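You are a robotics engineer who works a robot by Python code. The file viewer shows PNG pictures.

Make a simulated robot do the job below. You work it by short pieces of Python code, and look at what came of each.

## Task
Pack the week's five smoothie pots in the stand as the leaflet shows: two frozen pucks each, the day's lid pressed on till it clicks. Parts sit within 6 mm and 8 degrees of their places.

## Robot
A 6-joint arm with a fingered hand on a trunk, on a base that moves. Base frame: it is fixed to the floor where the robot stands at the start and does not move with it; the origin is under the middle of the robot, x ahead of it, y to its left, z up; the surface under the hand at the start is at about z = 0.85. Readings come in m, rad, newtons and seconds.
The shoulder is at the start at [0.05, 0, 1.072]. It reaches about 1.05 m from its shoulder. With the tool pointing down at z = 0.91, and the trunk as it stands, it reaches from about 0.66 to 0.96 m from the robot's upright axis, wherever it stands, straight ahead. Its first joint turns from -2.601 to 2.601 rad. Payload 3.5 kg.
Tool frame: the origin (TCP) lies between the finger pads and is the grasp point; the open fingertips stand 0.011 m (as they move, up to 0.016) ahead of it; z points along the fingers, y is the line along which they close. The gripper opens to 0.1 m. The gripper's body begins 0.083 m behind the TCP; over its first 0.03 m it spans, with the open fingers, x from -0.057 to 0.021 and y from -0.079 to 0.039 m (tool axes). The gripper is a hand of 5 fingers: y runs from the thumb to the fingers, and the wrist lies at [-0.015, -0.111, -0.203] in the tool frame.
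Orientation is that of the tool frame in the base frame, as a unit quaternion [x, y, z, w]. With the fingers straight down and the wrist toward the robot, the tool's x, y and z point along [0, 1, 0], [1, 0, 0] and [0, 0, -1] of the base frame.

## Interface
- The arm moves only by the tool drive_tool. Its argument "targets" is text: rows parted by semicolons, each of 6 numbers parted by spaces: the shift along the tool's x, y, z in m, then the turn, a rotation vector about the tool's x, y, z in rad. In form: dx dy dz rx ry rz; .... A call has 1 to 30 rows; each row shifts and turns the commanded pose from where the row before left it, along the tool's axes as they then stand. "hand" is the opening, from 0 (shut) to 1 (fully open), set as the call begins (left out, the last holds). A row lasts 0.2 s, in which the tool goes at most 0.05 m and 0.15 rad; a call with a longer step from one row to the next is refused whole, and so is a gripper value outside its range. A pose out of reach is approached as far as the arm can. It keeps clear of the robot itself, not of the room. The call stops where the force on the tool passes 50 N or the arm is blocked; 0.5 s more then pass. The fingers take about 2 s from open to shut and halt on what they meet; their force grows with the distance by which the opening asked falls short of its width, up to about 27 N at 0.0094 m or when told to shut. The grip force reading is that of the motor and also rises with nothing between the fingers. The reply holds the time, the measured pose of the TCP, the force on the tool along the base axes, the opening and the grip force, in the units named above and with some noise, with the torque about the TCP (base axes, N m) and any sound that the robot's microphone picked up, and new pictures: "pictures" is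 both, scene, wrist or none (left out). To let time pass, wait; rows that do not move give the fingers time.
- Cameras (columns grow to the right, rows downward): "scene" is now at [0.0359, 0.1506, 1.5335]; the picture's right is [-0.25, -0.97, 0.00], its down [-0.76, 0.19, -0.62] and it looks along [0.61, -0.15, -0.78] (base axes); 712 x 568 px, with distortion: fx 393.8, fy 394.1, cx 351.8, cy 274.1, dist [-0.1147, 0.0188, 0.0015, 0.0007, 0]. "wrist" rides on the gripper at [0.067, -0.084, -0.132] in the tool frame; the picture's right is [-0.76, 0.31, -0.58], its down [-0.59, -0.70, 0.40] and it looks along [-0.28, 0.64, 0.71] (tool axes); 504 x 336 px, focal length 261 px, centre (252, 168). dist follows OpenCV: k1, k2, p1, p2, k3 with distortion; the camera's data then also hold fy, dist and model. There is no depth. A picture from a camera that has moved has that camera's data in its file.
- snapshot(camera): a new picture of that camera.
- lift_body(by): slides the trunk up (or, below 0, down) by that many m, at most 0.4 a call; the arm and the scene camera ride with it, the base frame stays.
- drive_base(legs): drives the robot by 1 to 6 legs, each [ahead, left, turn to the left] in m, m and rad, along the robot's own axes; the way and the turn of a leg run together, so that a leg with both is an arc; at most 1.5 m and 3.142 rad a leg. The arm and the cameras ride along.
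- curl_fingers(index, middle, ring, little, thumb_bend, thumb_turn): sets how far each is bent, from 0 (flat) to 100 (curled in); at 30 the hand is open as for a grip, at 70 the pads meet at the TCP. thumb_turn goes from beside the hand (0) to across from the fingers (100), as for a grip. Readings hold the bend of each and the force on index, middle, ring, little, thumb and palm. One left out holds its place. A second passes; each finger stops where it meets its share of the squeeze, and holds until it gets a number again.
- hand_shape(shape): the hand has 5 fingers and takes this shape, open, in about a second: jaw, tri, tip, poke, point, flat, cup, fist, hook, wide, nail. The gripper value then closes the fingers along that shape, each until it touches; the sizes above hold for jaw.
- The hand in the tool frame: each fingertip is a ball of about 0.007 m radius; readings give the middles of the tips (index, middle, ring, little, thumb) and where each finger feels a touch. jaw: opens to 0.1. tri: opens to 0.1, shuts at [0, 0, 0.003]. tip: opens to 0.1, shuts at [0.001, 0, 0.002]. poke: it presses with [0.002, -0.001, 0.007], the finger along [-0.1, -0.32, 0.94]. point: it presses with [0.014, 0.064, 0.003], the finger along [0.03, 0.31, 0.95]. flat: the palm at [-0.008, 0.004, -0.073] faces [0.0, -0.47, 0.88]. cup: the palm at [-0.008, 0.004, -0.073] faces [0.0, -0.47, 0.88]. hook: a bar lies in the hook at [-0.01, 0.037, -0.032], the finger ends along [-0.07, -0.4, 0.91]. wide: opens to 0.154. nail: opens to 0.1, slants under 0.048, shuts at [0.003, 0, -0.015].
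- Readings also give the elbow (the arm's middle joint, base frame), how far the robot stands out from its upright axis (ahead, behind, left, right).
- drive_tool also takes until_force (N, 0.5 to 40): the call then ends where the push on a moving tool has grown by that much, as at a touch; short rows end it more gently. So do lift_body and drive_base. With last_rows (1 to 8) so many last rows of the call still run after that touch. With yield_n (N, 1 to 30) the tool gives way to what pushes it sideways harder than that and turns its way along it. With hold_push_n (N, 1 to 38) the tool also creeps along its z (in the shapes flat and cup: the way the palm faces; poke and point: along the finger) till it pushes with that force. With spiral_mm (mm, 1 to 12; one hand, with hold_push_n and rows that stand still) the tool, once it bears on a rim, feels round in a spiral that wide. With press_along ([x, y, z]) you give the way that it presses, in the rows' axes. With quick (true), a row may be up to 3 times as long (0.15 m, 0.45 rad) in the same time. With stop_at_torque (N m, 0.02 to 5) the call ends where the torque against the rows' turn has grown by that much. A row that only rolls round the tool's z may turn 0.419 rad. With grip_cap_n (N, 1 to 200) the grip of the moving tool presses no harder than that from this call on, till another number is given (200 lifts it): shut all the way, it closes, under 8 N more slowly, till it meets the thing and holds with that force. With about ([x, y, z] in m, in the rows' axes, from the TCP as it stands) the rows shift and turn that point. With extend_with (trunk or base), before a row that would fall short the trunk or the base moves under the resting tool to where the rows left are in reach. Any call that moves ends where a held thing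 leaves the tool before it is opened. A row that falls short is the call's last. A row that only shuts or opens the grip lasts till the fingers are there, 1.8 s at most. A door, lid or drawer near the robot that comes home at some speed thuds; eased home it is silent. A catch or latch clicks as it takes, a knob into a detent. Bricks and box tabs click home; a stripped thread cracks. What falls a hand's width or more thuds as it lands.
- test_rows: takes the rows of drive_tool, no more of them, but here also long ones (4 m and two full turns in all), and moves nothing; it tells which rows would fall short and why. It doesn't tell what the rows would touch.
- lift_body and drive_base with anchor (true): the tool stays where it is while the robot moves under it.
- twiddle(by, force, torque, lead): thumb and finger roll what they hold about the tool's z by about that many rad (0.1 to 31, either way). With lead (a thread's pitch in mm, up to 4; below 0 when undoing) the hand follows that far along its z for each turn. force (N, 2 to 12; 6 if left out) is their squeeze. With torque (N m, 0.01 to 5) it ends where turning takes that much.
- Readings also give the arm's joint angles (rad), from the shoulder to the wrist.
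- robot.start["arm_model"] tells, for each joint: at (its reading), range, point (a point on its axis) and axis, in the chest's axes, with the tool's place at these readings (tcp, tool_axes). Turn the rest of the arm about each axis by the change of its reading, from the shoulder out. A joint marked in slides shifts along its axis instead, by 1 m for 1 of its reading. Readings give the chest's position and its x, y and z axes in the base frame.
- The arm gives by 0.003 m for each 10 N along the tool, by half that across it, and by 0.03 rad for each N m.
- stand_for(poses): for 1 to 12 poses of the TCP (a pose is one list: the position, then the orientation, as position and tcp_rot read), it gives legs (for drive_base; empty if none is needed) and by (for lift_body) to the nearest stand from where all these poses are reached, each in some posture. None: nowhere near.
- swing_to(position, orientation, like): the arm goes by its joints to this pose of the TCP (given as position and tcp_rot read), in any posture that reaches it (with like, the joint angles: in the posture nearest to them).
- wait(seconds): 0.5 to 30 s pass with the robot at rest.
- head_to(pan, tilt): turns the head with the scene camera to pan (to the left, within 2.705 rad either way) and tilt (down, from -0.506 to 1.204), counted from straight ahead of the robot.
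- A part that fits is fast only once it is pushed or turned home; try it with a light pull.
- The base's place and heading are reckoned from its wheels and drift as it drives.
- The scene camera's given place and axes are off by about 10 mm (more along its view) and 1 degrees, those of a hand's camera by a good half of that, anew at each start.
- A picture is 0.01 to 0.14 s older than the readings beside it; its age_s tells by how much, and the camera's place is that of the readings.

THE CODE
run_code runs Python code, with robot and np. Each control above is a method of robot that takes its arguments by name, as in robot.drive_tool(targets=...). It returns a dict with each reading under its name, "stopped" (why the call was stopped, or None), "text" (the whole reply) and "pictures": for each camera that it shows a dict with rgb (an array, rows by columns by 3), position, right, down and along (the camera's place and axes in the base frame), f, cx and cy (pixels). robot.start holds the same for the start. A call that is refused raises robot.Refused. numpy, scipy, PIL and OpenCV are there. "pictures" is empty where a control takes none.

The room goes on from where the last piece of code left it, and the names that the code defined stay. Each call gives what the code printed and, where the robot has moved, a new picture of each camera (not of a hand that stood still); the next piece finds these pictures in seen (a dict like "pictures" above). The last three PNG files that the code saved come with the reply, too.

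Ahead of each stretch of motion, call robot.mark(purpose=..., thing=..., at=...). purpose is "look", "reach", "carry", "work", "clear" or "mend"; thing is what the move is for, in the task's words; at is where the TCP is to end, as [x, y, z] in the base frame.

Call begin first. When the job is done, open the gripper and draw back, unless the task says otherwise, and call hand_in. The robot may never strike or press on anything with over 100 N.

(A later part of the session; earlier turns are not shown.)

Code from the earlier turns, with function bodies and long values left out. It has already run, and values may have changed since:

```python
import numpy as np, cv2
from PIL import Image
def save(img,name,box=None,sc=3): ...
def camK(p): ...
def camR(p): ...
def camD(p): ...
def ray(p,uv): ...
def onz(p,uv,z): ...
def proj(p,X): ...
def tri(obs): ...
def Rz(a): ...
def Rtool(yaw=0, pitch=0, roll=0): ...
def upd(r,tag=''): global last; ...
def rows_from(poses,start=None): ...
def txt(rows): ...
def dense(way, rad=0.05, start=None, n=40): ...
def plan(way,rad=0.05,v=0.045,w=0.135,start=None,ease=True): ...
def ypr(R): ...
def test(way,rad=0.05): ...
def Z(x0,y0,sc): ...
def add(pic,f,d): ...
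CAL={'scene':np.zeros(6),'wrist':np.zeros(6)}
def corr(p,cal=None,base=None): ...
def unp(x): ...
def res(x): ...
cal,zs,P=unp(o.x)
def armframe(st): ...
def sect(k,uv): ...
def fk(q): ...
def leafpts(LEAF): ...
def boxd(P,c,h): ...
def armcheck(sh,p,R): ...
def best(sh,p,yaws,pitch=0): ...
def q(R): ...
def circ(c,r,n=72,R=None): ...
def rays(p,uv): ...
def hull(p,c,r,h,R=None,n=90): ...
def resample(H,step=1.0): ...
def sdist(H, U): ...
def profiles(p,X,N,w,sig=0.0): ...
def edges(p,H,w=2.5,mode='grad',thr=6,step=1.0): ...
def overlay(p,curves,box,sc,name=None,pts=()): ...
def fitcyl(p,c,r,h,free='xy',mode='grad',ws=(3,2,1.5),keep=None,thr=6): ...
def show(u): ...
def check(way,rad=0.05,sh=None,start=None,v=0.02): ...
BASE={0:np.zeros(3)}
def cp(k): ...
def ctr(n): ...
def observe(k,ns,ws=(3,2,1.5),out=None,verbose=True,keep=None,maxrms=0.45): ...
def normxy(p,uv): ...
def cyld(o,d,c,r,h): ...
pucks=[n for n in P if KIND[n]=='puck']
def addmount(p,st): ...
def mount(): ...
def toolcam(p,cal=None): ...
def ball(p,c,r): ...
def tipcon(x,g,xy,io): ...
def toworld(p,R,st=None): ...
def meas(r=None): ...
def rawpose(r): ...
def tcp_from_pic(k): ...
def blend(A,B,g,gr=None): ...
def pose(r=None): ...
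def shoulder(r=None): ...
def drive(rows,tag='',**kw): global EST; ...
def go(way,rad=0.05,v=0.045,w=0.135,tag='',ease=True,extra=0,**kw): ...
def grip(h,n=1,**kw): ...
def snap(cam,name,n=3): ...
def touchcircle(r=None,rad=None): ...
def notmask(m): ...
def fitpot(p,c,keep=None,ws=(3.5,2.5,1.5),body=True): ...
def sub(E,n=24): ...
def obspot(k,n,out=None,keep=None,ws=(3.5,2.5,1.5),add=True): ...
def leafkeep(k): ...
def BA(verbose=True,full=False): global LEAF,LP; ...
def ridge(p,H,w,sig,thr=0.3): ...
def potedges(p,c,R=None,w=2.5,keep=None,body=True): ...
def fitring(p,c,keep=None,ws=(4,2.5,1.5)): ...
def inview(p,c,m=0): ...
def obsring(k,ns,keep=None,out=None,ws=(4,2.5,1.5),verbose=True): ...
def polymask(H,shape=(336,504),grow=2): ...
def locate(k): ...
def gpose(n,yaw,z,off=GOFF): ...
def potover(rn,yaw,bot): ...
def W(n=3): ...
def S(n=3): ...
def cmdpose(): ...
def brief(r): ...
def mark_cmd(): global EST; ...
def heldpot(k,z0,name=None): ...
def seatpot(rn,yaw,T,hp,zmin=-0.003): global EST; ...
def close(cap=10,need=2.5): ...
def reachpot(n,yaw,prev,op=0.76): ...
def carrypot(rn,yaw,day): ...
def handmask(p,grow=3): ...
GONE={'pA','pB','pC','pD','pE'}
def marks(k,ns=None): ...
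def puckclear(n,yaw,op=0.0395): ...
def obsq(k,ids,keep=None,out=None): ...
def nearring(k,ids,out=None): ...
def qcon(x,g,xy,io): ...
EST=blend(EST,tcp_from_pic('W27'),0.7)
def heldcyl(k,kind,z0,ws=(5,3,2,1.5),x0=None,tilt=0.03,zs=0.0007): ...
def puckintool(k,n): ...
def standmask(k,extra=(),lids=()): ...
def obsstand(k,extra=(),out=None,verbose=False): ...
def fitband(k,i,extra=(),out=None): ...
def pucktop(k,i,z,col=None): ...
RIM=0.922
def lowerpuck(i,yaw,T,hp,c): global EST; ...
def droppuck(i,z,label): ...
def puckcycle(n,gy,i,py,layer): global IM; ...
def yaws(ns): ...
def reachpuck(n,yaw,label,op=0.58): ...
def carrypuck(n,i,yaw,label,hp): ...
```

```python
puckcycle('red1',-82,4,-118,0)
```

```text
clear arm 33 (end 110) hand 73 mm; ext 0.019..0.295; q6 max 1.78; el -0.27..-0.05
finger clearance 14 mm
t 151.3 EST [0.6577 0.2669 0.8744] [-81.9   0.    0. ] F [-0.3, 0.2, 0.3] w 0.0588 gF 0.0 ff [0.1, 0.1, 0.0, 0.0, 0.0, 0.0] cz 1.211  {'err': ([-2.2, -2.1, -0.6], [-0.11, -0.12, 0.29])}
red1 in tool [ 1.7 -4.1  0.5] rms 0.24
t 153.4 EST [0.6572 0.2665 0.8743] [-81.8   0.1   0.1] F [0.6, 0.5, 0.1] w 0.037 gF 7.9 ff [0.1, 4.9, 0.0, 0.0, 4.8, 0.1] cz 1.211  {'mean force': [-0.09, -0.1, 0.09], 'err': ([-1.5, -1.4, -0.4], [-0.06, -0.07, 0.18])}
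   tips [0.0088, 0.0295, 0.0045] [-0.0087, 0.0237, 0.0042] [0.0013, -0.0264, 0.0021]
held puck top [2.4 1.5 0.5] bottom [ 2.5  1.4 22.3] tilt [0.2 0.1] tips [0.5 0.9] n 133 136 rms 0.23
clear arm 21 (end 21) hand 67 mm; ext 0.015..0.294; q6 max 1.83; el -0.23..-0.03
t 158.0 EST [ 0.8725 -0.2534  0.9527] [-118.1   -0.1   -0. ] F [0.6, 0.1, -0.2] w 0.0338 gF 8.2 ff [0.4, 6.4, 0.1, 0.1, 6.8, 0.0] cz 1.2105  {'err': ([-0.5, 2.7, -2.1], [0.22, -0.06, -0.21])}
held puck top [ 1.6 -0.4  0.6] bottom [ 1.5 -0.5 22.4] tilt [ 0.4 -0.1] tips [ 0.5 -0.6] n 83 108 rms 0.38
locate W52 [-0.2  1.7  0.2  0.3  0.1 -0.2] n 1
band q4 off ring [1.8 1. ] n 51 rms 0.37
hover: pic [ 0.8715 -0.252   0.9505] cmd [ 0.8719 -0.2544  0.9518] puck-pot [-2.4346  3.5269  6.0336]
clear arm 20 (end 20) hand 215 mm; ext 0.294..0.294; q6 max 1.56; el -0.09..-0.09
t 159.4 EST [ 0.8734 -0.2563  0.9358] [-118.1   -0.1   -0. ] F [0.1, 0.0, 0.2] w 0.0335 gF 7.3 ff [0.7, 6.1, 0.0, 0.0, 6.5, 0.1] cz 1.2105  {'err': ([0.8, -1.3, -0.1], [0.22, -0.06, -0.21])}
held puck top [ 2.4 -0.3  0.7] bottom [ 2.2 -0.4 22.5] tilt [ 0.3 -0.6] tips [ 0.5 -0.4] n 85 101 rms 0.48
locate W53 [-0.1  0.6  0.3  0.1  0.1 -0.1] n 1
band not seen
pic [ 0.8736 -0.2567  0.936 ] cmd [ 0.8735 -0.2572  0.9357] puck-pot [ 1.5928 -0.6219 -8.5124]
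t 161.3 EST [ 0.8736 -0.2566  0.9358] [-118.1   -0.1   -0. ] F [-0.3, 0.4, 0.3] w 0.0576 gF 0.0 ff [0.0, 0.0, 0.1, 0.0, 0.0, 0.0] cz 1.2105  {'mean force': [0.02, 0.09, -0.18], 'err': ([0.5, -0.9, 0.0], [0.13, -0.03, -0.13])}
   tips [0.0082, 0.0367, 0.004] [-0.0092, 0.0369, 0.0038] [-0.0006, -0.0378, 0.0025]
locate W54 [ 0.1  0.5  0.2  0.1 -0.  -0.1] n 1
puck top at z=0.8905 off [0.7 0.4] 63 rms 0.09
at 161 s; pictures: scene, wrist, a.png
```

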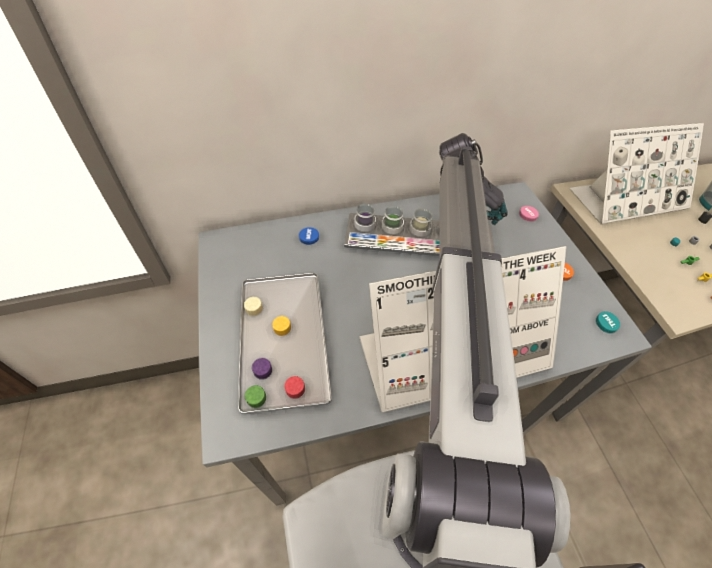

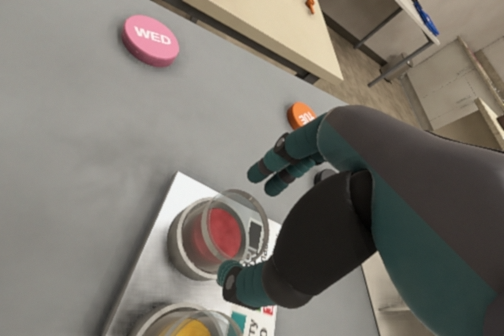

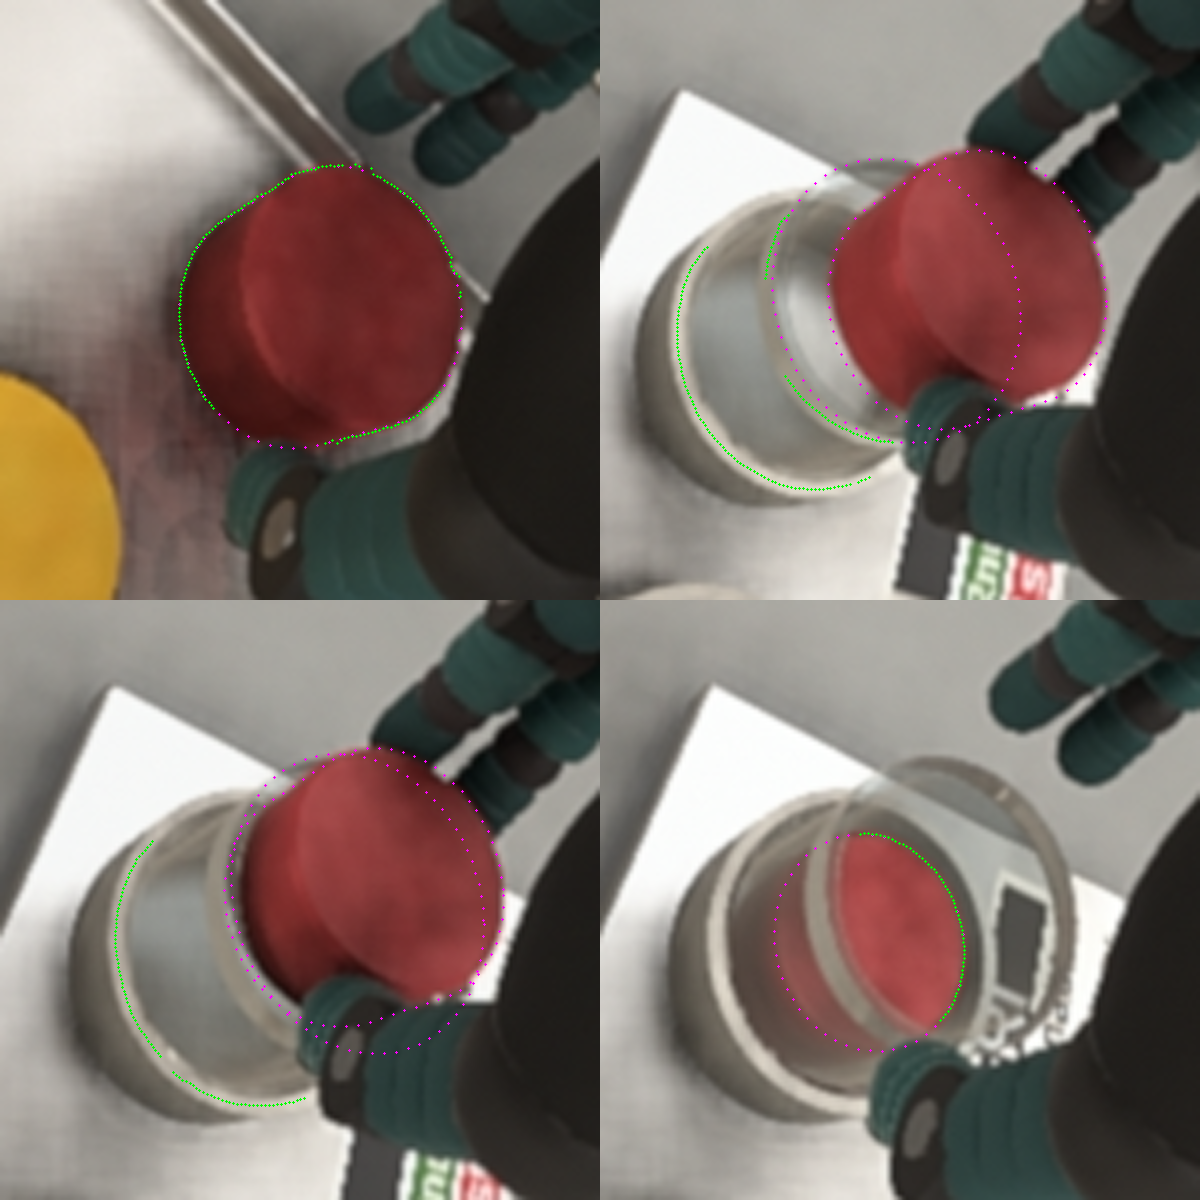

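```python
def fitrim(k,i,free='xy',extra=()):
    p=cp(k); c=np.r_[P['q%d'%i][:2],RIM]; m=standmask(k,extra); v=p['position']-c; v[2]=0; v/=np.linalg.norm(v)
    def keep(E):
        d=rays(p,E); X=p['position']+d*((RIM-p['position'][2])/d[:,2])[:,None]-c; X/=np.linalg.norm(X,axis=1,keepdims=True); return (X@v<-0.1)&notmask(m)(E)
    u=fitcyl(p,c,0.026,0,free,'grad',(3,2,1.5),keep,thr=4); print(k,'rim q%d'%i,'off ring',np.round((np.array([u['x'],u['y']])-P['r%d'%i][:2])*1e3,1),'z %.4f'%u['z'],u['n'],'rms %.2f'%u['rms']); return u
for i,k in enumerate(['W34','W39','W44','W49','W54']):
    locate(k); u=fitrim(k,i,'xyz'); u=fitrim(k,i); P['q%d'%i][:2]=[u['x'],u['y']]
puckcycle('cream2',-100,0,-100,1)
```

```text
locate W34 [ 1.1  1.2 -0.5  0.3 -0.3  0.3] n 3
W34 rim q0 off ring [0.  0.9] z 0.9216 94 rms 0.15
W34 rim q0 off ring [0.3 1.2] z 0.9220 94 rms 0.16
locate W39 [-0.   0.1  0.7 -0.3  0.3 -0.8] n 4
W39 rim q1 off ring [-0.3  0.5] z 0.9202 83 rms 0.17
W39 rim q1 off ring [1.1 1.4] z 0.9220 84 rms 0.21
locate W44 [-0.7  0.7  0.7  0.2  0.4  0.4] n 4
W44 rim q2 off ring [7.9 3.1] z 0.9297 78 rms 0.36
W44 rim q2 off ring [1.3 0.4] z 0.9220 82 rms 0.29
locate W49 [ 1.1  0.8 -1.1  0.8 -0.7 -0.5] n 3
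W49 rim q3 off ring [ 1.5 -0.4] z 0.9215 70 rms 0.32
W49 rim q3 off ring [ 1.9 -0.2] z 0.9220 70 rms 0.32
locate W54 [ 0.1  0.5  0.2  0.1 -0.  -0.1] n 1
W54 rim q4 off ring [-0.3 -0.5] z 0.9192 88 rms 0.15
W54 rim q4 off ring [2.1 0.7] z 0.9220 92 rms 0.27
clear arm 31 (end 140) hand 145 mm; ext 0.168..0.294; q6 max 1.89; el -0.20..-0.05
finger clearance 34 mm
t 165.7 EST [0.7577 0.3945 0.8743] [-100.   -0.   -0.] F [-0.6, 0.4, -0.4] w 0.0579 gF 0.0 ff [0.0, 0.0, 0.0, 0.0, 0.0, 0.0] cz 1.2107  {'err': ([-1.6, -1.2, -1.1], [0.11, -0.01, 0.05])}
cream2 in tool [ 1.1 -4.5 -1.5] rms 0.22
t 168.0 EST [0.7574 0.3943 0.8741] [-100.    -0.1   -0. ] F [0.1, 0.4, 0.4] w 0.0306 gF 5.2 ff [4.4, 2.6, 0.0, 0.1, 7.1, 0.1] cz 1.2107  {'mean force': [-0.17, 0.08, 0.33], 'err': ([-1.0, -0.8, -0.6], [0.07, -0.01, 0.03])}
   tips [0.0092, 0.016, 0.0043] [-0.0094, 0.0162, 0.0037] [-0.0002, -0.0346, 0.0033]
held puck top [ 1.2 -8.5 -1.5] bottom [ 1.  -8.4 20.4] tilt [-0.2 -0.4] tips [ 0.5 -8.4] n 101 109 rms 0.31
clear arm 25 (end 25) hand 153 mm; ext 0.161..0.310; q6 max 1.90; el -0.17..-0.03
t 171.7 EST [0.9812 0.0452 0.9523] [-99.8   0.1   0.1] F [-0.1, -0.4, -0.3] w 0.0291 gF 5.8 ff [4.2, 1.9, 0.0, 0.0, 6.1, 0.0] cz 1.2124  {'err': ([1.8, -0.6, 3.0], [-0.24, -0.09, 0.4])}
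held puck top [ 0.7 -8.6 -1.4] bottom [ 0.7 -8.7 20.5] tilt [ 0.3 -0.1] tips [ 0.5 -9.1] n 94 115 rms 0.44
locate W57 [-0.1  0.2  0.1 -0.1  0.1 -0.4] n 3
band q0 off ring [0.  1.1] n 78 rms 0.20
hover: pic [0.9824 0.0451 0.9549] cmd [0.9818 0.0462 0.953 ] puck-pot [ 1.7923  0.0821 12.3925]
clear arm 25 (end 25) hand 333 mm; ext 0.309..0.309; q6 max 1.61; el -0.09..-0.09
t 172.9 EST [0.9805 0.0453 0.9359] [-100.    0.   -0.] F [0.0, 0.2, -0.6] w 0.0291 gF 5.7 ff [4.1, 1.8, 0.1, 0.0, 6.0, 0.1] cz 1.2124  {'err': ([-0.7, 0.8, 0.3], [-0.1, 0.12, -0.07])}
held puck top [ 1.  -8.9 -1.4] bottom [ 0.9 -8.8 20.5] tilt [-0.1 -0.3] tips [ 0.5 -9.1] n 88 111 rms 0.30
locate W58 [-0.   0.8  0.2 -0.8 -0.7 -1.1] n 4
band q0 off ring [0.1 1.4] n 46 rms 0.17
pic [0.9805 0.047  0.9368] cmd [0.9802 0.0458 0.9349] puck-pot [-0.0651  1.7245 -5.7181]
t 175.1 EST [0.9804 0.0454 0.936 ] [-100.     0.1   -0.1] F [-0.2, 0.3, -0.2] w 0.0588 gF 0.0 ff [0.1, 0.1, 0.0, 0.1, 0.0, 0.0] cz 1.2124  {'mean force': [0.02, -0.04, -0.02], 'err': ([-0.3, 0.6, 0.2], [-0.06, 0.07, -0.04])}
   tips [0.0084, 0.0354, 0.0036] [-0.0093, 0.0361, 0.0041] [-0.0005, -0.0368, 0.0026]
locate W59 [ 0.1  0.9  0.3 -0.6 -0.9 -1.1] n 4
puck top at z=0.9123 off [-2.6 -0.3] 93 rms 0.29
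at 175 s; pictures: scene, wrist, a.png
```

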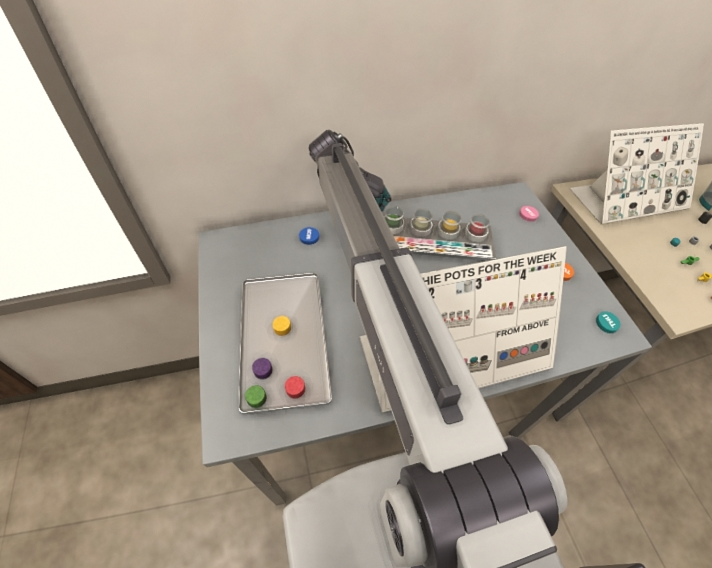

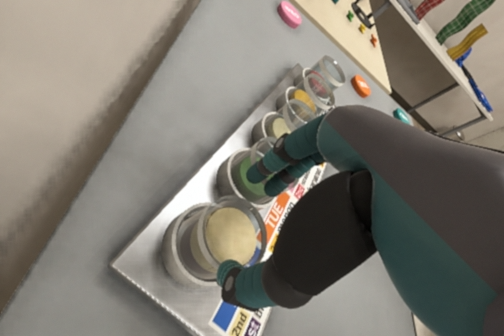

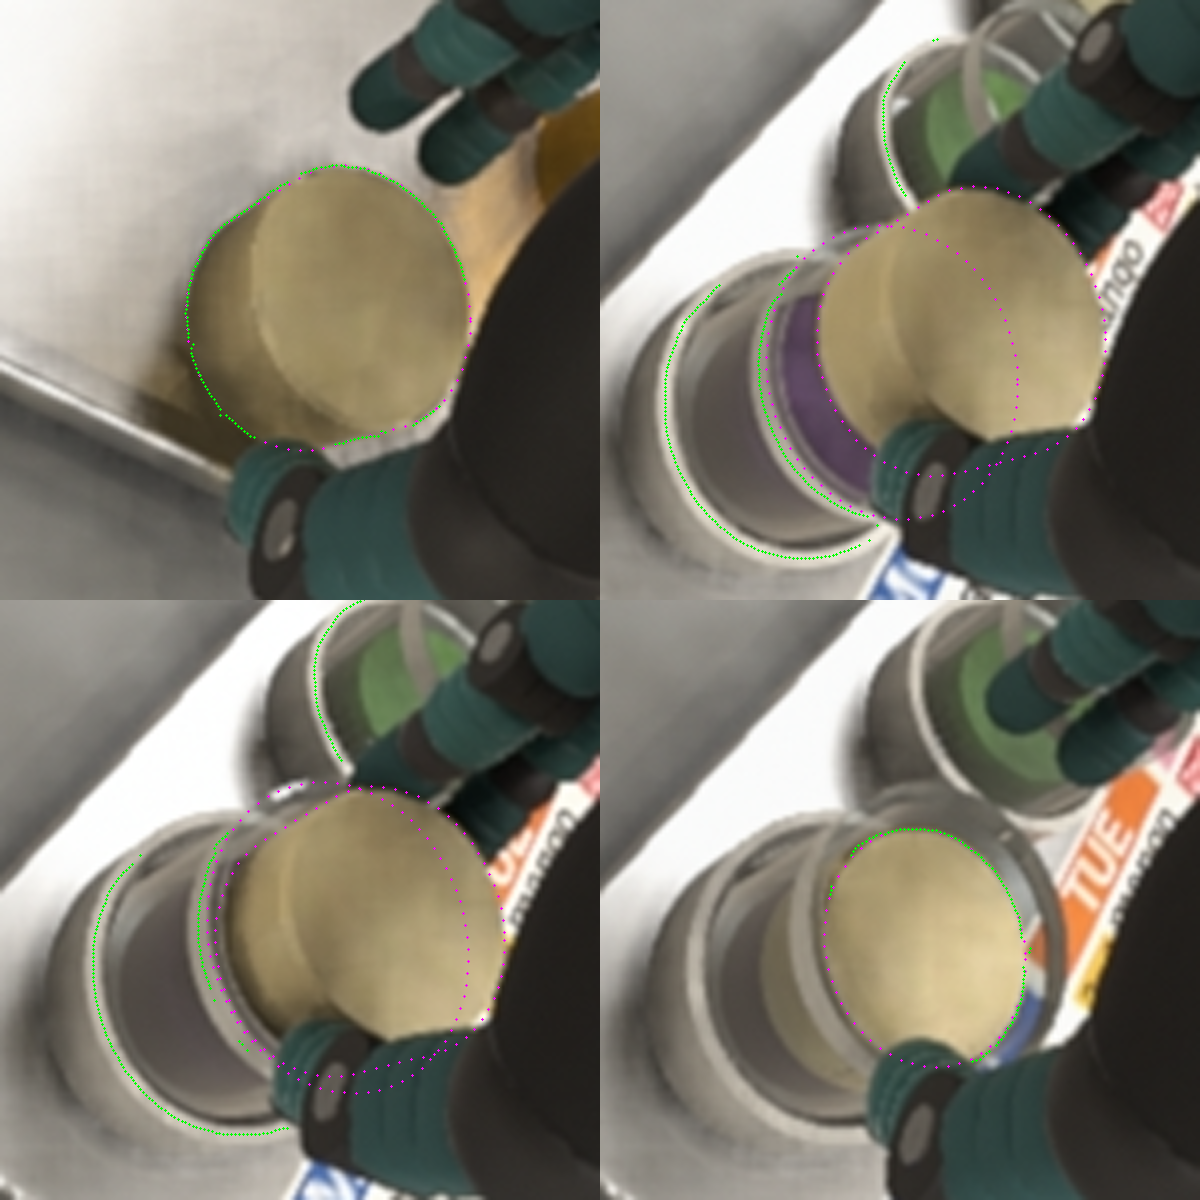

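```python
puckcycle('yel2',-106,1,-108,1)
```

```text
clear arm 31 (end 126) hand 123 mm; ext 0.114..0.307; q6 max 1.90; el -0.23..-0.05
finger clearance 85 mm
t 178.1 EST [0.6868 0.3327 0.8752] [-106.    0.   -0.] F [0.7, 0.0, -1.0] w 0.0588 gF 0.0 ff [0.1, 0.1, 0.0, 0.0, 0.1, 0.0] cz 1.211  {'err': ([2.5, 1.3, 1.9], [0.02, 0.11, -0.07])}
yel2 in tool [-2.2 -0.6  2.4] rms 0.21
t 180.0 EST [0.6873 0.333  0.8756] [-106.    -0.    -0.1] F [0.9, 1.2, 0.3] w 0.0358 gF 8.2 ff [3.8, 3.2, 0.1, 0.0, 6.8, 0.0] cz 1.211  {'mean force': [0.17, 0.06, -0.01], 'err': ([1.7, 1.0, 1.5], [0.12, 0.05, 0.07])}
   tips [0.0089, 0.0211, 0.0036] [-0.0095, 0.023, 0.0032] [-0.0004, -0.0281, 0.0023]
held puck top [-1.9 -2.   2.4] bottom [-2.3 -2.1 24.2] tilt [ 0.2 -1. ] tips [ 0.5 -2.2] n 99 112 rms 0.28
clear arm 25 (end 25) hand 120 mm; ext 0.113..0.304; q6 max 1.92; el -0.19..-0.03
t 183.3 EST [ 0.9576 -0.0261  0.9548] [-108.1   -0.1    0. ] F [0.1, 0.3, -0.8] w 0.0341 gF 7.7 ff [3.4, 3.1, 0.0, 0.0, 6.5, 0.1] cz 1.2095  {'err': ([-1.9, 0.2, -1.2], [0.32, -0.17, -0.27])}
held puck top [-1.8 -2.7  2.4] bottom [-1.8 -2.6 24.3] tilt [-0.2  0.1] tips [ 0.5 -2.8] n 91 104 rms 0.34
locate W62 [-0.5 -0.3 -0.8  0.9 -0.4 -0.7] n 3
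band q1 off ring [0.7 1.4] n 81 rms 0.30
hover: pic [ 0.9555 -0.0258  0.9541] cmd [ 0.9567 -0.0263  0.9552] puck-pot [-1.466   0.8738  7.8677]
clear arm 23 (end 23) hand 303 mm; ext 0.303..0.303; q6 max 1.64; el -0.09..-0.09
t 184.6 EST [ 0.9579 -0.0265  0.9355] [-107.9    0.1    0. ] F [-0.1, 0.3, -0.5] w 0.0341 gF 8.3 ff [3.4, 3.1, 0.0, 0.0, 6.4, 0.1] cz 1.2095  {'err': ([2.3, -0.1, -1.0], [-0.34, 0.05, 0.2])}
held puck top [-0.4 -3.7  2.6] bottom [-0.3 -3.8 24.4] tilt [0.3 0.1] tips [ 0.5 -2.8] n 66 91 rms 0.39
locate W63 [ 0.5 -0.7  0.1  0.5 -0.6 -0.3] n 3
band not seen
pic [ 0.9586 -0.0264  0.9348] cmd [ 0.9577 -0.0271  0.9362] puck-pot [  2.934    0.6787 -11.6312]
HALT in mouth 0.3402018553092676
at 185 s; pictures: scene, wrist, a.png
```

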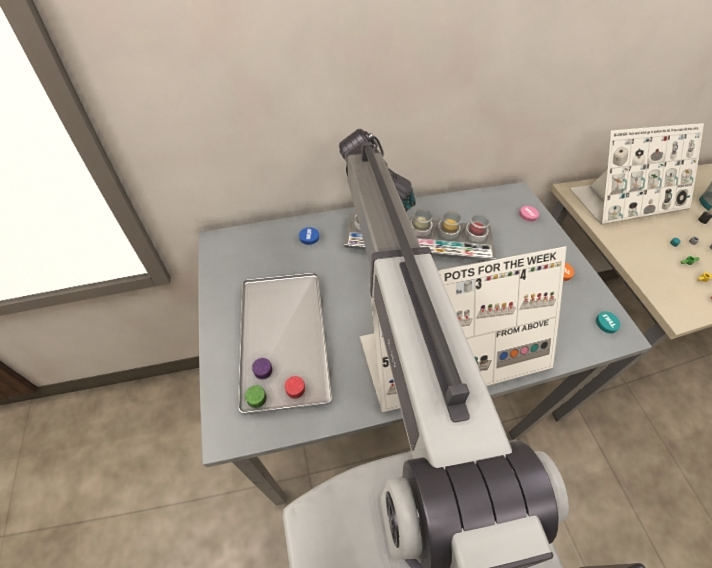

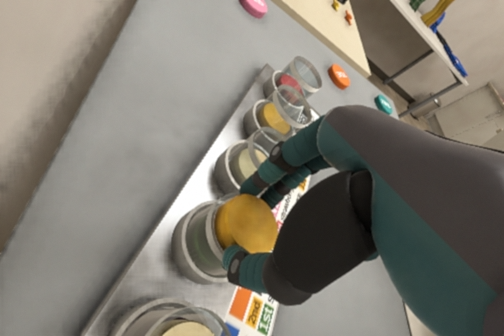

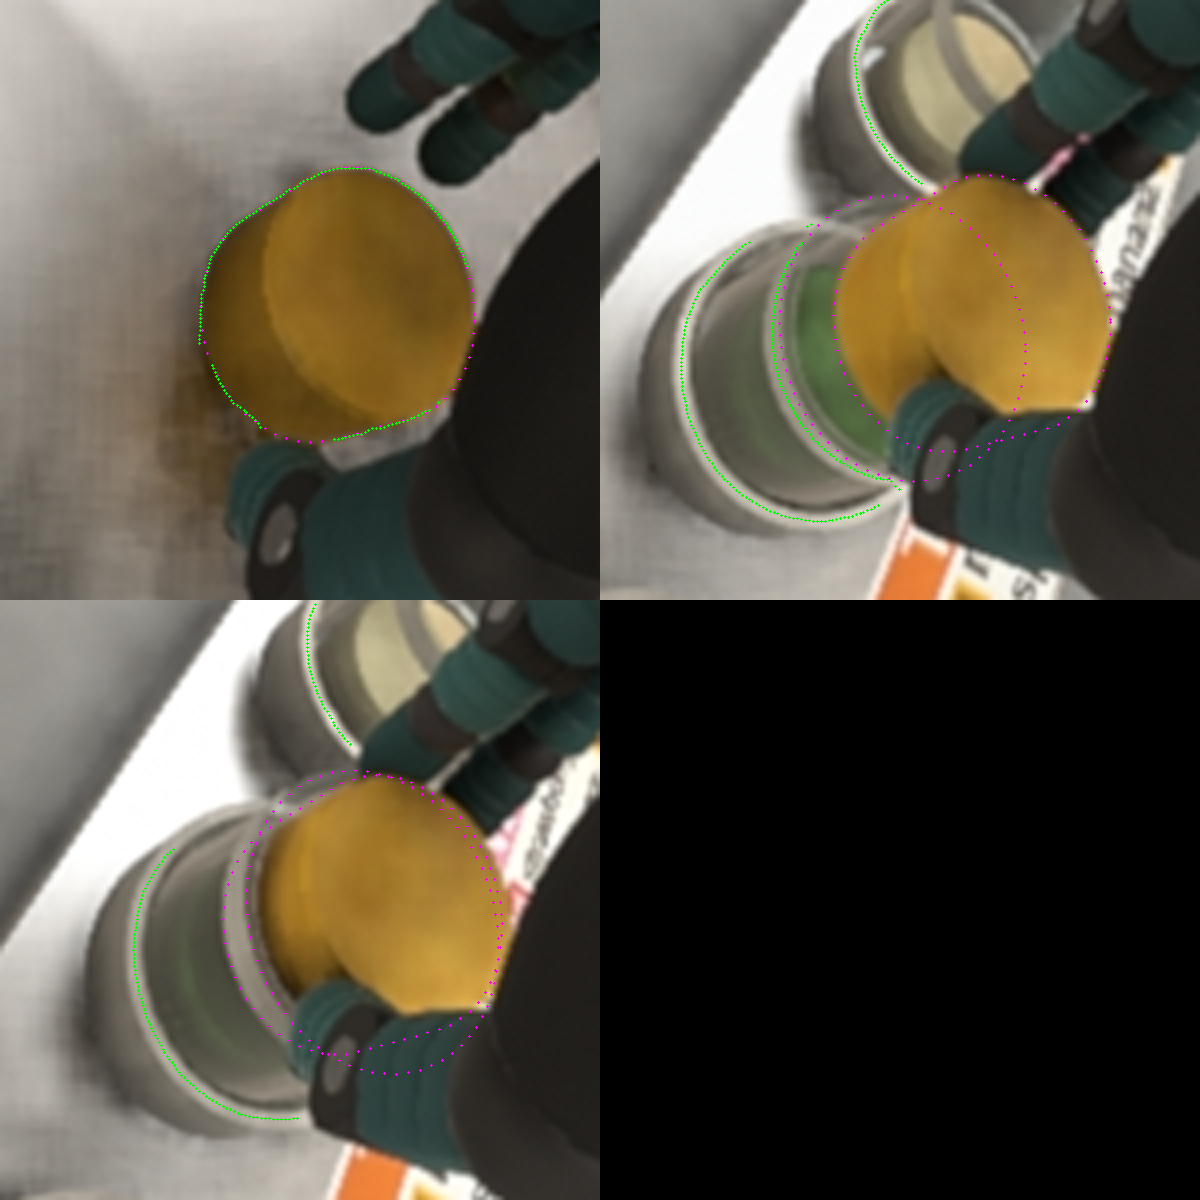

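```python
IM=[]; droppuck(1,0.9123,'mango puck in the TUE pot'); Image.fromarray(IM[0]).save('a.png')
mark_cmd()
g,R=gpose('red2',-124,0.8746,np.array([0,-0.0015,0])); p0=EST[0]
wayR=[(np.r_[p0[:2],0.972],EST[1]),(np.array([0.76,0.29,0.975]),Rtool(-106)),(g+[0.05,0.012,0.048],Rtool(-114)),(g+[0.004,0.003,0.02],R),(g,R)]
radR=[0.025,0.08,0.03,0.008]; o=check(wayR,radR); print(len(plan(wayR,radR)))
rr=robot.test_rows(targets=txt(rows_from(plan(wayR,radR)))); print(rr['text'])
```

```text
t 186.5 EST [ 0.9584 -0.0265  0.9353] [-107.9    0.2    0. ] F [0.4, 1.0, 0.0] w 0.0587 gF 0.0 ff [0.0, 0.1, 0.0, 0.1, 0.1, 0.0] cz 1.2095  {'mean force': [0.07, 0.05, -0.04], 'err': ([1.6, -0.0, -0.7], [-0.2, 0.03, 0.12])}
   tips [0.0083, 0.0359, 0.0041] [-0.0091, 0.0358, 0.004] [0.0008, -0.0368, 0.003]
locate W64 [ 0.4 -0.6 -0.   0.4 -0.5 -0.2] n 3
puck top at z=0.9123 off [-1.7 -2.8] 107 rms 0.34
clear arm 29 (end 153) hand 107 mm; ext 0.007..0.302; q6 max 1.97; el -0.27..-0.05
16
every row is in reach
fingertips at the last pose, as now bent (base frame): [[0.516, 0.294, 0.871], [0.501, 0.304, 0.871], [0.519, 0.356, 0.916], [0.511, 0.36, 0.924], [0.55, 0.359, 0.872]]
at 186 s; pictures: scene, wrist, a.png
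```

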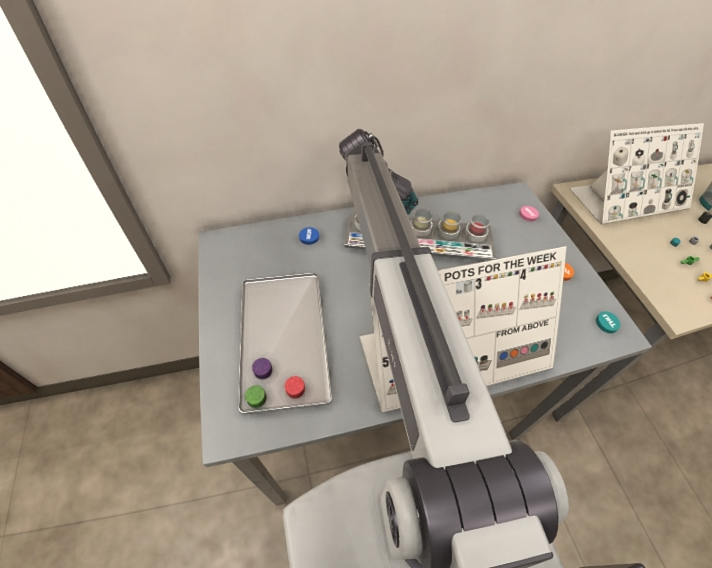

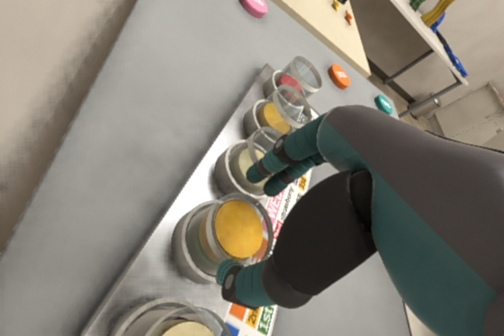

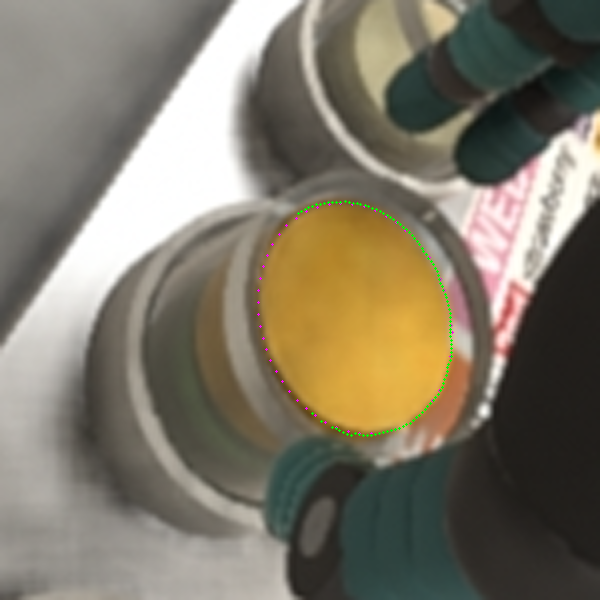

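```python
def reachpuck(n,yaw,label,op=0.58):
    mark_cmd()
    g,R=gpose(n,yaw,0.8742,np.array([0.0,-0.0015,0])); p0=EST[0]
    via=np.array([max(0.80,g[0]+0.03),0.22,0.975]); way=[(np.r_[p0[:2],0.972],EST[1]),(via,blend((p0,EST[1]),(p0,R),0.5)[1]),(np.r_[g[:2],0.93],R),(g,R)]; rad=[0.025,0.08,0.03]
    if g[0]<0.6:
        way[1]=(np.array([0.76,0.29,0.975]),Rtool(-106)); way[2:3]=[(g+[0.05,0.012 if n=='red2' else -0.01,0.05],Rtool(max(yaw,-114))),(g+[0.004,0.003 if n=='red2' else 0,0.024],R)]; rad=[0.025,0.08,0.03,0.01]
    o=check(way,rad); print('finger clearance %.0f mm'%(puckclear(n,yaw,0.037)*1e3))
    assert o[:,0].min()>0.012 and o[:,2].min()>0.003 and o[:,2].max()<0.329 and o[:,3].max()<1.99 and o[:,1].min()>0.03
    robot.mark(purpose='reach',thing=label,at=g.tolist())
    r=go(way,rad,v=0.045,hand=op)
    k=W(); t,u=puckintool(k,n); return r,t,u,k
def carrypuck(n,i,yaw,label,hp):
    mark_cmd()
    R=Rtool(yaw); tgt=np.r_[P['q%d'%i][:2],RIM+0.009]-R@hp[2]; p0=EST[0]
    via=np.array([max(0.80,p0[0]+0.03),0.22,0.99]); way=[(np.r_[p0[:2],0.945],EST[1]),(via,blend((p0,EST[1]),(p0,R),0.6)[1]),(tgt+[-0.003,0.003,0.03],R),(tgt,R)]; rad=[0.035,0.08,0.02]
    if p0[0]<0.6:
        way[1]=(np.array([0.76,0.29,0.985]),Rtool(-106)); way[0:1]=[(p0+[0.004,0.003 if n=='red2' else 0,0.024],EST[1]),(p0+[0.05,0.01 if n=='red2' else -0.01,0.055],Rtool(max(ypr(EST[1])[0],-113)))]; rad=[0.01,0.03,0.08,0.02]
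    o=check(way+[(tgt-[0,0,0.016],R)],rad+[0.002])
    assert o[:,0].min()>0.012 and o[:,2].min()>0.002 and o[:,2].max()<0.329 and o[:,3].max()<1.995 and o[:,1].min()>0.03
    robot.mark(purpose='carry',thing=label,at=(tgt-[0,0,0.016]).tolist())
    r=go(way,rad,v=0.045); GONE.add(n); return r
def lowerpuck(i,yaw,T,hp,c):
    global EST
    cm=cmdpose(); EST=blend(EST,T,0.9); EST=(np.r_[0.35*EST[0][:2]+0.65*cm[:2],0.2*EST[0][2]+0.8*cm[2]],EST[1]); R=Rtool(yaw)
    tgt=np.r_[(c[:2]+P['q%d'%i][:2])/2,0]-R@hp[2]; tgt[2]=RIM+0.014
    way=[(tgt+[0,0,0.012],R),(tgt,R)]; check(way,0.002)
    r=go(way,0.002,v=0.005,ease=False,until_force=2.5)
    k=W(); h=heldcyl(k,'puck',hp[0][2],ws=(2,1.5),x0=hp[0][:2]); out=([],[]); obsstand(k,[h[3]],out); T=locate(k); c=P['q%d'%i]; d=(T[0]+T[1]@hp[2]-np.r_[c[:2],RIM])*1e3
    print('pic',T[0],'cmd',cmdpose(),'puck-pot',d); p=cp(k); IM.append(overlay(p,[hull(p,np.r_[c[:2],RIM],0.026,0),h[3]],(150,150,300,300),4,None,out[1])); return r,d,h
puckcycle('red2',-124,2,-115,1)
```

```text
clear arm 29 (end 153) hand 107 mm; ext 0.007..0.302; q6 max 1.97; el -0.28..-0.05
finger clearance 21 mm
t 191.0 EST [0.5244 0.3255 0.8744] [-124.    -0.     0.1] F [-0.3, 0.0, 1.1] w 0.0587 gF 0.1 ff [0.0, 0.0, 0.0, 0.0, 0.0, 0.1] cz 1.2112  {'err': ([-0.5, 1.4, 0.7], [-0.07, -0.22, 0.09])}
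red2 in tool [-0.  -0.2  1.1] rms 0.25
t 192.9 EST [0.5243 0.3258 0.8746] [-123.9    0.     0.2] F [-0.2, -0.3, 0.4] w 0.0334 gF 5.7 ff [2.7, 2.0, 0.0, 0.0, 4.8, 0.0] cz 1.2112  {'mean force': [0.05, -0.08, 0.1], 'err': ([-0.3, 1.0, 0.6], [-0.15, -0.1, 0.05])}
   tips [0.009, 0.0219, 0.0035] [-0.0087, 0.0223, 0.0038] [0.0001, -0.0294, 0.0034]
held puck top [ 0.1 -2.2  1. ] bottom [-0.  -2.2 22.9] tilt [-0.1 -0.2] tips [ 0.5 -2.8] n 121 127 rms 0.24
clear arm 24 (end 24) hand 110 mm; ext 0.009..0.300; q6 max 1.97; el -0.24..-0.03
t 197.8 EST [ 0.9285 -0.104   0.9529] [-115.     0.1    0. ] F [0.7, 0.5, -0.6] w 0.0333 gF 5.4 ff [2.8, 2.4, 0.1, 0.0, 5.8, 0.1] cz 1.21  {'err': ([0.0, -0.4, -3.3], [-0.34, 0.07, 0.1])}
held puck top [-0.6 -3.   0.9] bottom [-0.6 -2.8 22.7] tilt [-0.4  0. ] tips [ 0.5 -3.8] n 92 109 rms 0.37
locate W67 [ 0.5  0.1 -0.1 -0.2  0.1 -0.7] n 3
band q2 off ring [1.3 0.4] n 79 rms 0.35
hover: pic [ 0.9296 -0.1039  0.952 ] cmd [ 0.9275 -0.1049  0.9529] puck-pot [0.8403 0.7311 7.2149]
clear arm 23 (end 23) hand 270 mm; ext 0.299..0.299; q6 max 1.65; el -0.09..-0.09
t 199.1 EST [ 0.9292 -0.1046  0.9361] [-115.    -0.1   -0. ] F [0.3, 1.4, -0.6] w 0.0333 gF 5.9 ff [3.0, 2.4, 0.0, 0.0, 5.8, 0.0] cz 1.21  {'err': ([1.3, 0.2, 0.3], [0.34, -0.07, -0.04])}
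held puck top [-0.3 -2.8  0.8] bottom [-0.2 -2.7 22.7] tilt [-0.4  0.1] tips [ 0.5 -3.6] n 92 120 rms 0.64
locate W68 [-0.4  0.7  0.6  0.3  0.3  0.2] n 4
pic [ 0.9291 -0.1039  0.9356] cmd [ 0.9286 -0.1047  0.9358] puck-pot [ 0.3733  0.9713 -9.1073]
t 201.0 EST [ 0.9293 -0.1046  0.9362] [-115.    -0.2   -0. ] F [-0.1, 0.1, 0.2] w 0.0586 gF 0.1 ff [0.1, 0.0, 0.1, 0.0, 0.0, 0.0] cz 1.21  {'mean force': [0.17, 0.05, -0.19], 'err': ([0.5, 0.3, 0.5], [0.2, -0.04, -0.02])}
   tips [0.0081, 0.0363, 0.0037] [-0.0091, 0.0362, 0.0025] [0.0, -0.0366, 0.0031]
locate W69 [-0.5  0.7  0.4  0.1  0.6  0.1] n 4
puck top at z=0.9123 off [-2.1  0.4] 97 rms 0.25
at 201 s; pictures: scene, wrist, a.png
```

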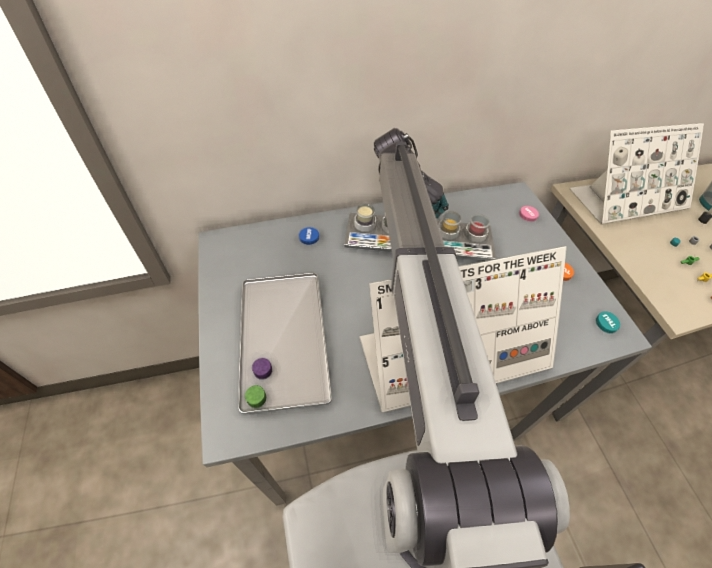

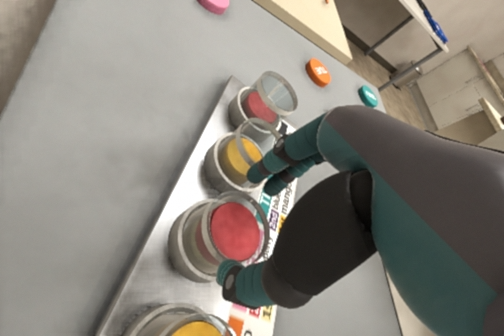

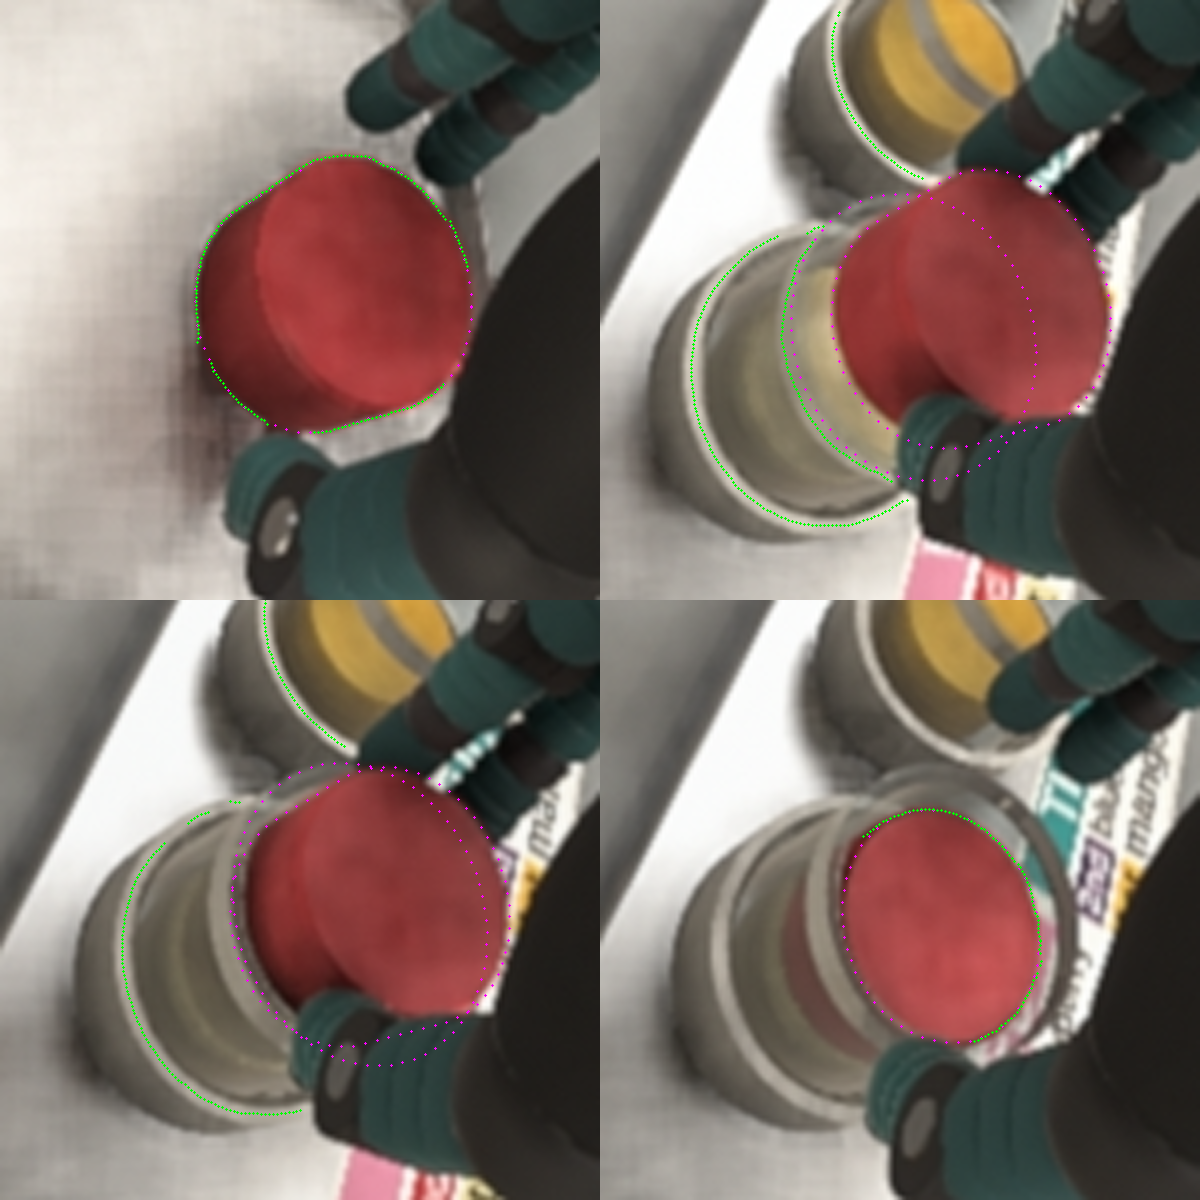

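```python
puckcycle('purple2',-110,3,-118,1)
```

```text
clear arm 29 (end 176) hand 130 mm; ext 0.077..0.297; q6 max 1.96; el -0.24..-0.05
finger clearance 38 mm
t 205.4 EST [0.585  0.3902 0.8744] [-110.    -0.1   -0.1] F [0.1, -0.8, 0.3] w 0.0586 gF 0.1 ff [0.1, 0.0, 0.0, 0.0, 0.1, 0.0] cz 1.2112  {'err': ([1.5, -0.2, 0.5], [0.27, 0.19, -0.12])}
purple2 in tool [-2.1 -1.9  0.3] rms 0.37
t 207.5 EST [0.5852 0.39   0.8744] [-110.1   -0.1   -0.2] F [0.0, 0.5, -0.1] w 0.0367 gF 5.6 ff [2.4, 2.2, 0.0, 0.1, 4.7, 0.1] cz 1.2112  {'mean force': [0.13, -0.08, 0.01], 'err': ([0.9, -0.5, 0.3], [0.16, 0.11, -0.07])}
   tips [0.009, 0.0216, 0.0035] [-0.0075, 0.0231, 0.0033] [0.0005, -0.028, 0.0024]
held puck top [-2.1 -1.9  0.4] bottom [-2.1 -2.  22.2] tilt [0.2 0.1] tips [ 0.5 -2. ] n 99 112 rms 0.44
clear arm 23 (end 23) hand 125 mm; ext 0.079..0.300; q6 max 1.97; el -0.21..-0.03
t 212.2 EST [ 0.9039 -0.1832  0.9528] [-118.     0.1    0.1] F [0.0, -0.9, -0.4] w 0.034 gF 7.8 ff [3.5, 3.6, 0.1, 0.1, 7.0, 0.1] cz 1.2099  {'err': ([0.6, -2.2, -1.4], [-0.36, -0.03, -0.1])}
held puck top [-2.  -2.4  0.4] bottom [-1.9 -2.4 22.2] tilt [0.2 0.3] tips [ 0.5 -2.4] n 80 96 rms 0.32
locate W72 [ 0.3  0.5 -0.7  0.7 -0.4 -0. ] n 3
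band q3 off ring [ 1.7 -0.3] n 77 rms 0.25
hover: pic [ 0.9042 -0.1846  0.9512] cmd [ 0.9029 -0.183   0.9541] puck-pot [ 0.9967 -1.7576  7.0273]
clear arm 21 (end 21) hand 243 mm; ext 0.298..0.298; q6 max 1.62; el -0.09..-0.09
t 213.4 EST [ 0.903  -0.1828  0.9359] [-118.    -0.1   -0. ] F [0.6, -0.4, 0.4] w 0.0341 gF 8.0 ff [3.6, 3.8, 0.0, 0.1, 7.3, 0.0] cz 1.2099  {'err': ([-0.9, 0.5, -0.5], [0.22, -0.06, -0.1])}
held puck top [-2.  -2.3  0.5] bottom [-1.9 -2.4 22.3] tilt [0.1 0.1] tips [ 0.5 -2.1] n 76 88 rms 0.23
locate W73 [-0.  -0.2 -0.   0.3 -0.2  0.3] n 3
pic [ 0.903  -0.1819  0.9352] cmd [ 0.9028 -0.1819  0.9362] puck-pot [-0.313   1.0845 -8.9899]
t 215.2 EST [ 0.9028 -0.1826  0.9358] [-118.1   -0.1   -0. ] F [0.1, 0.0, -0.5] w 0.0579 gF 0.0 ff [0.0, 0.1, 0.1, 0.0, 0.1, 0.0] cz 1.2099  {'mean force': [-0.1, 0.0, -0.2], 'err': ([-0.6, 0.5, -0.2], [0.13, -0.03, -0.06])}
   tips [0.0091, 0.0361, 0.0039] [-0.0078, 0.0352, 0.0032] [0.0003, -0.0375, 0.0034]
locate W74 [-0.1 -0.2 -0.2  0.1 -0.1  0.3] n 3
puck top at z=0.9123 off [-0.8 -0.8] 98 rms 0.18
at 215 s; pictures: scene, wrist, a.png
```

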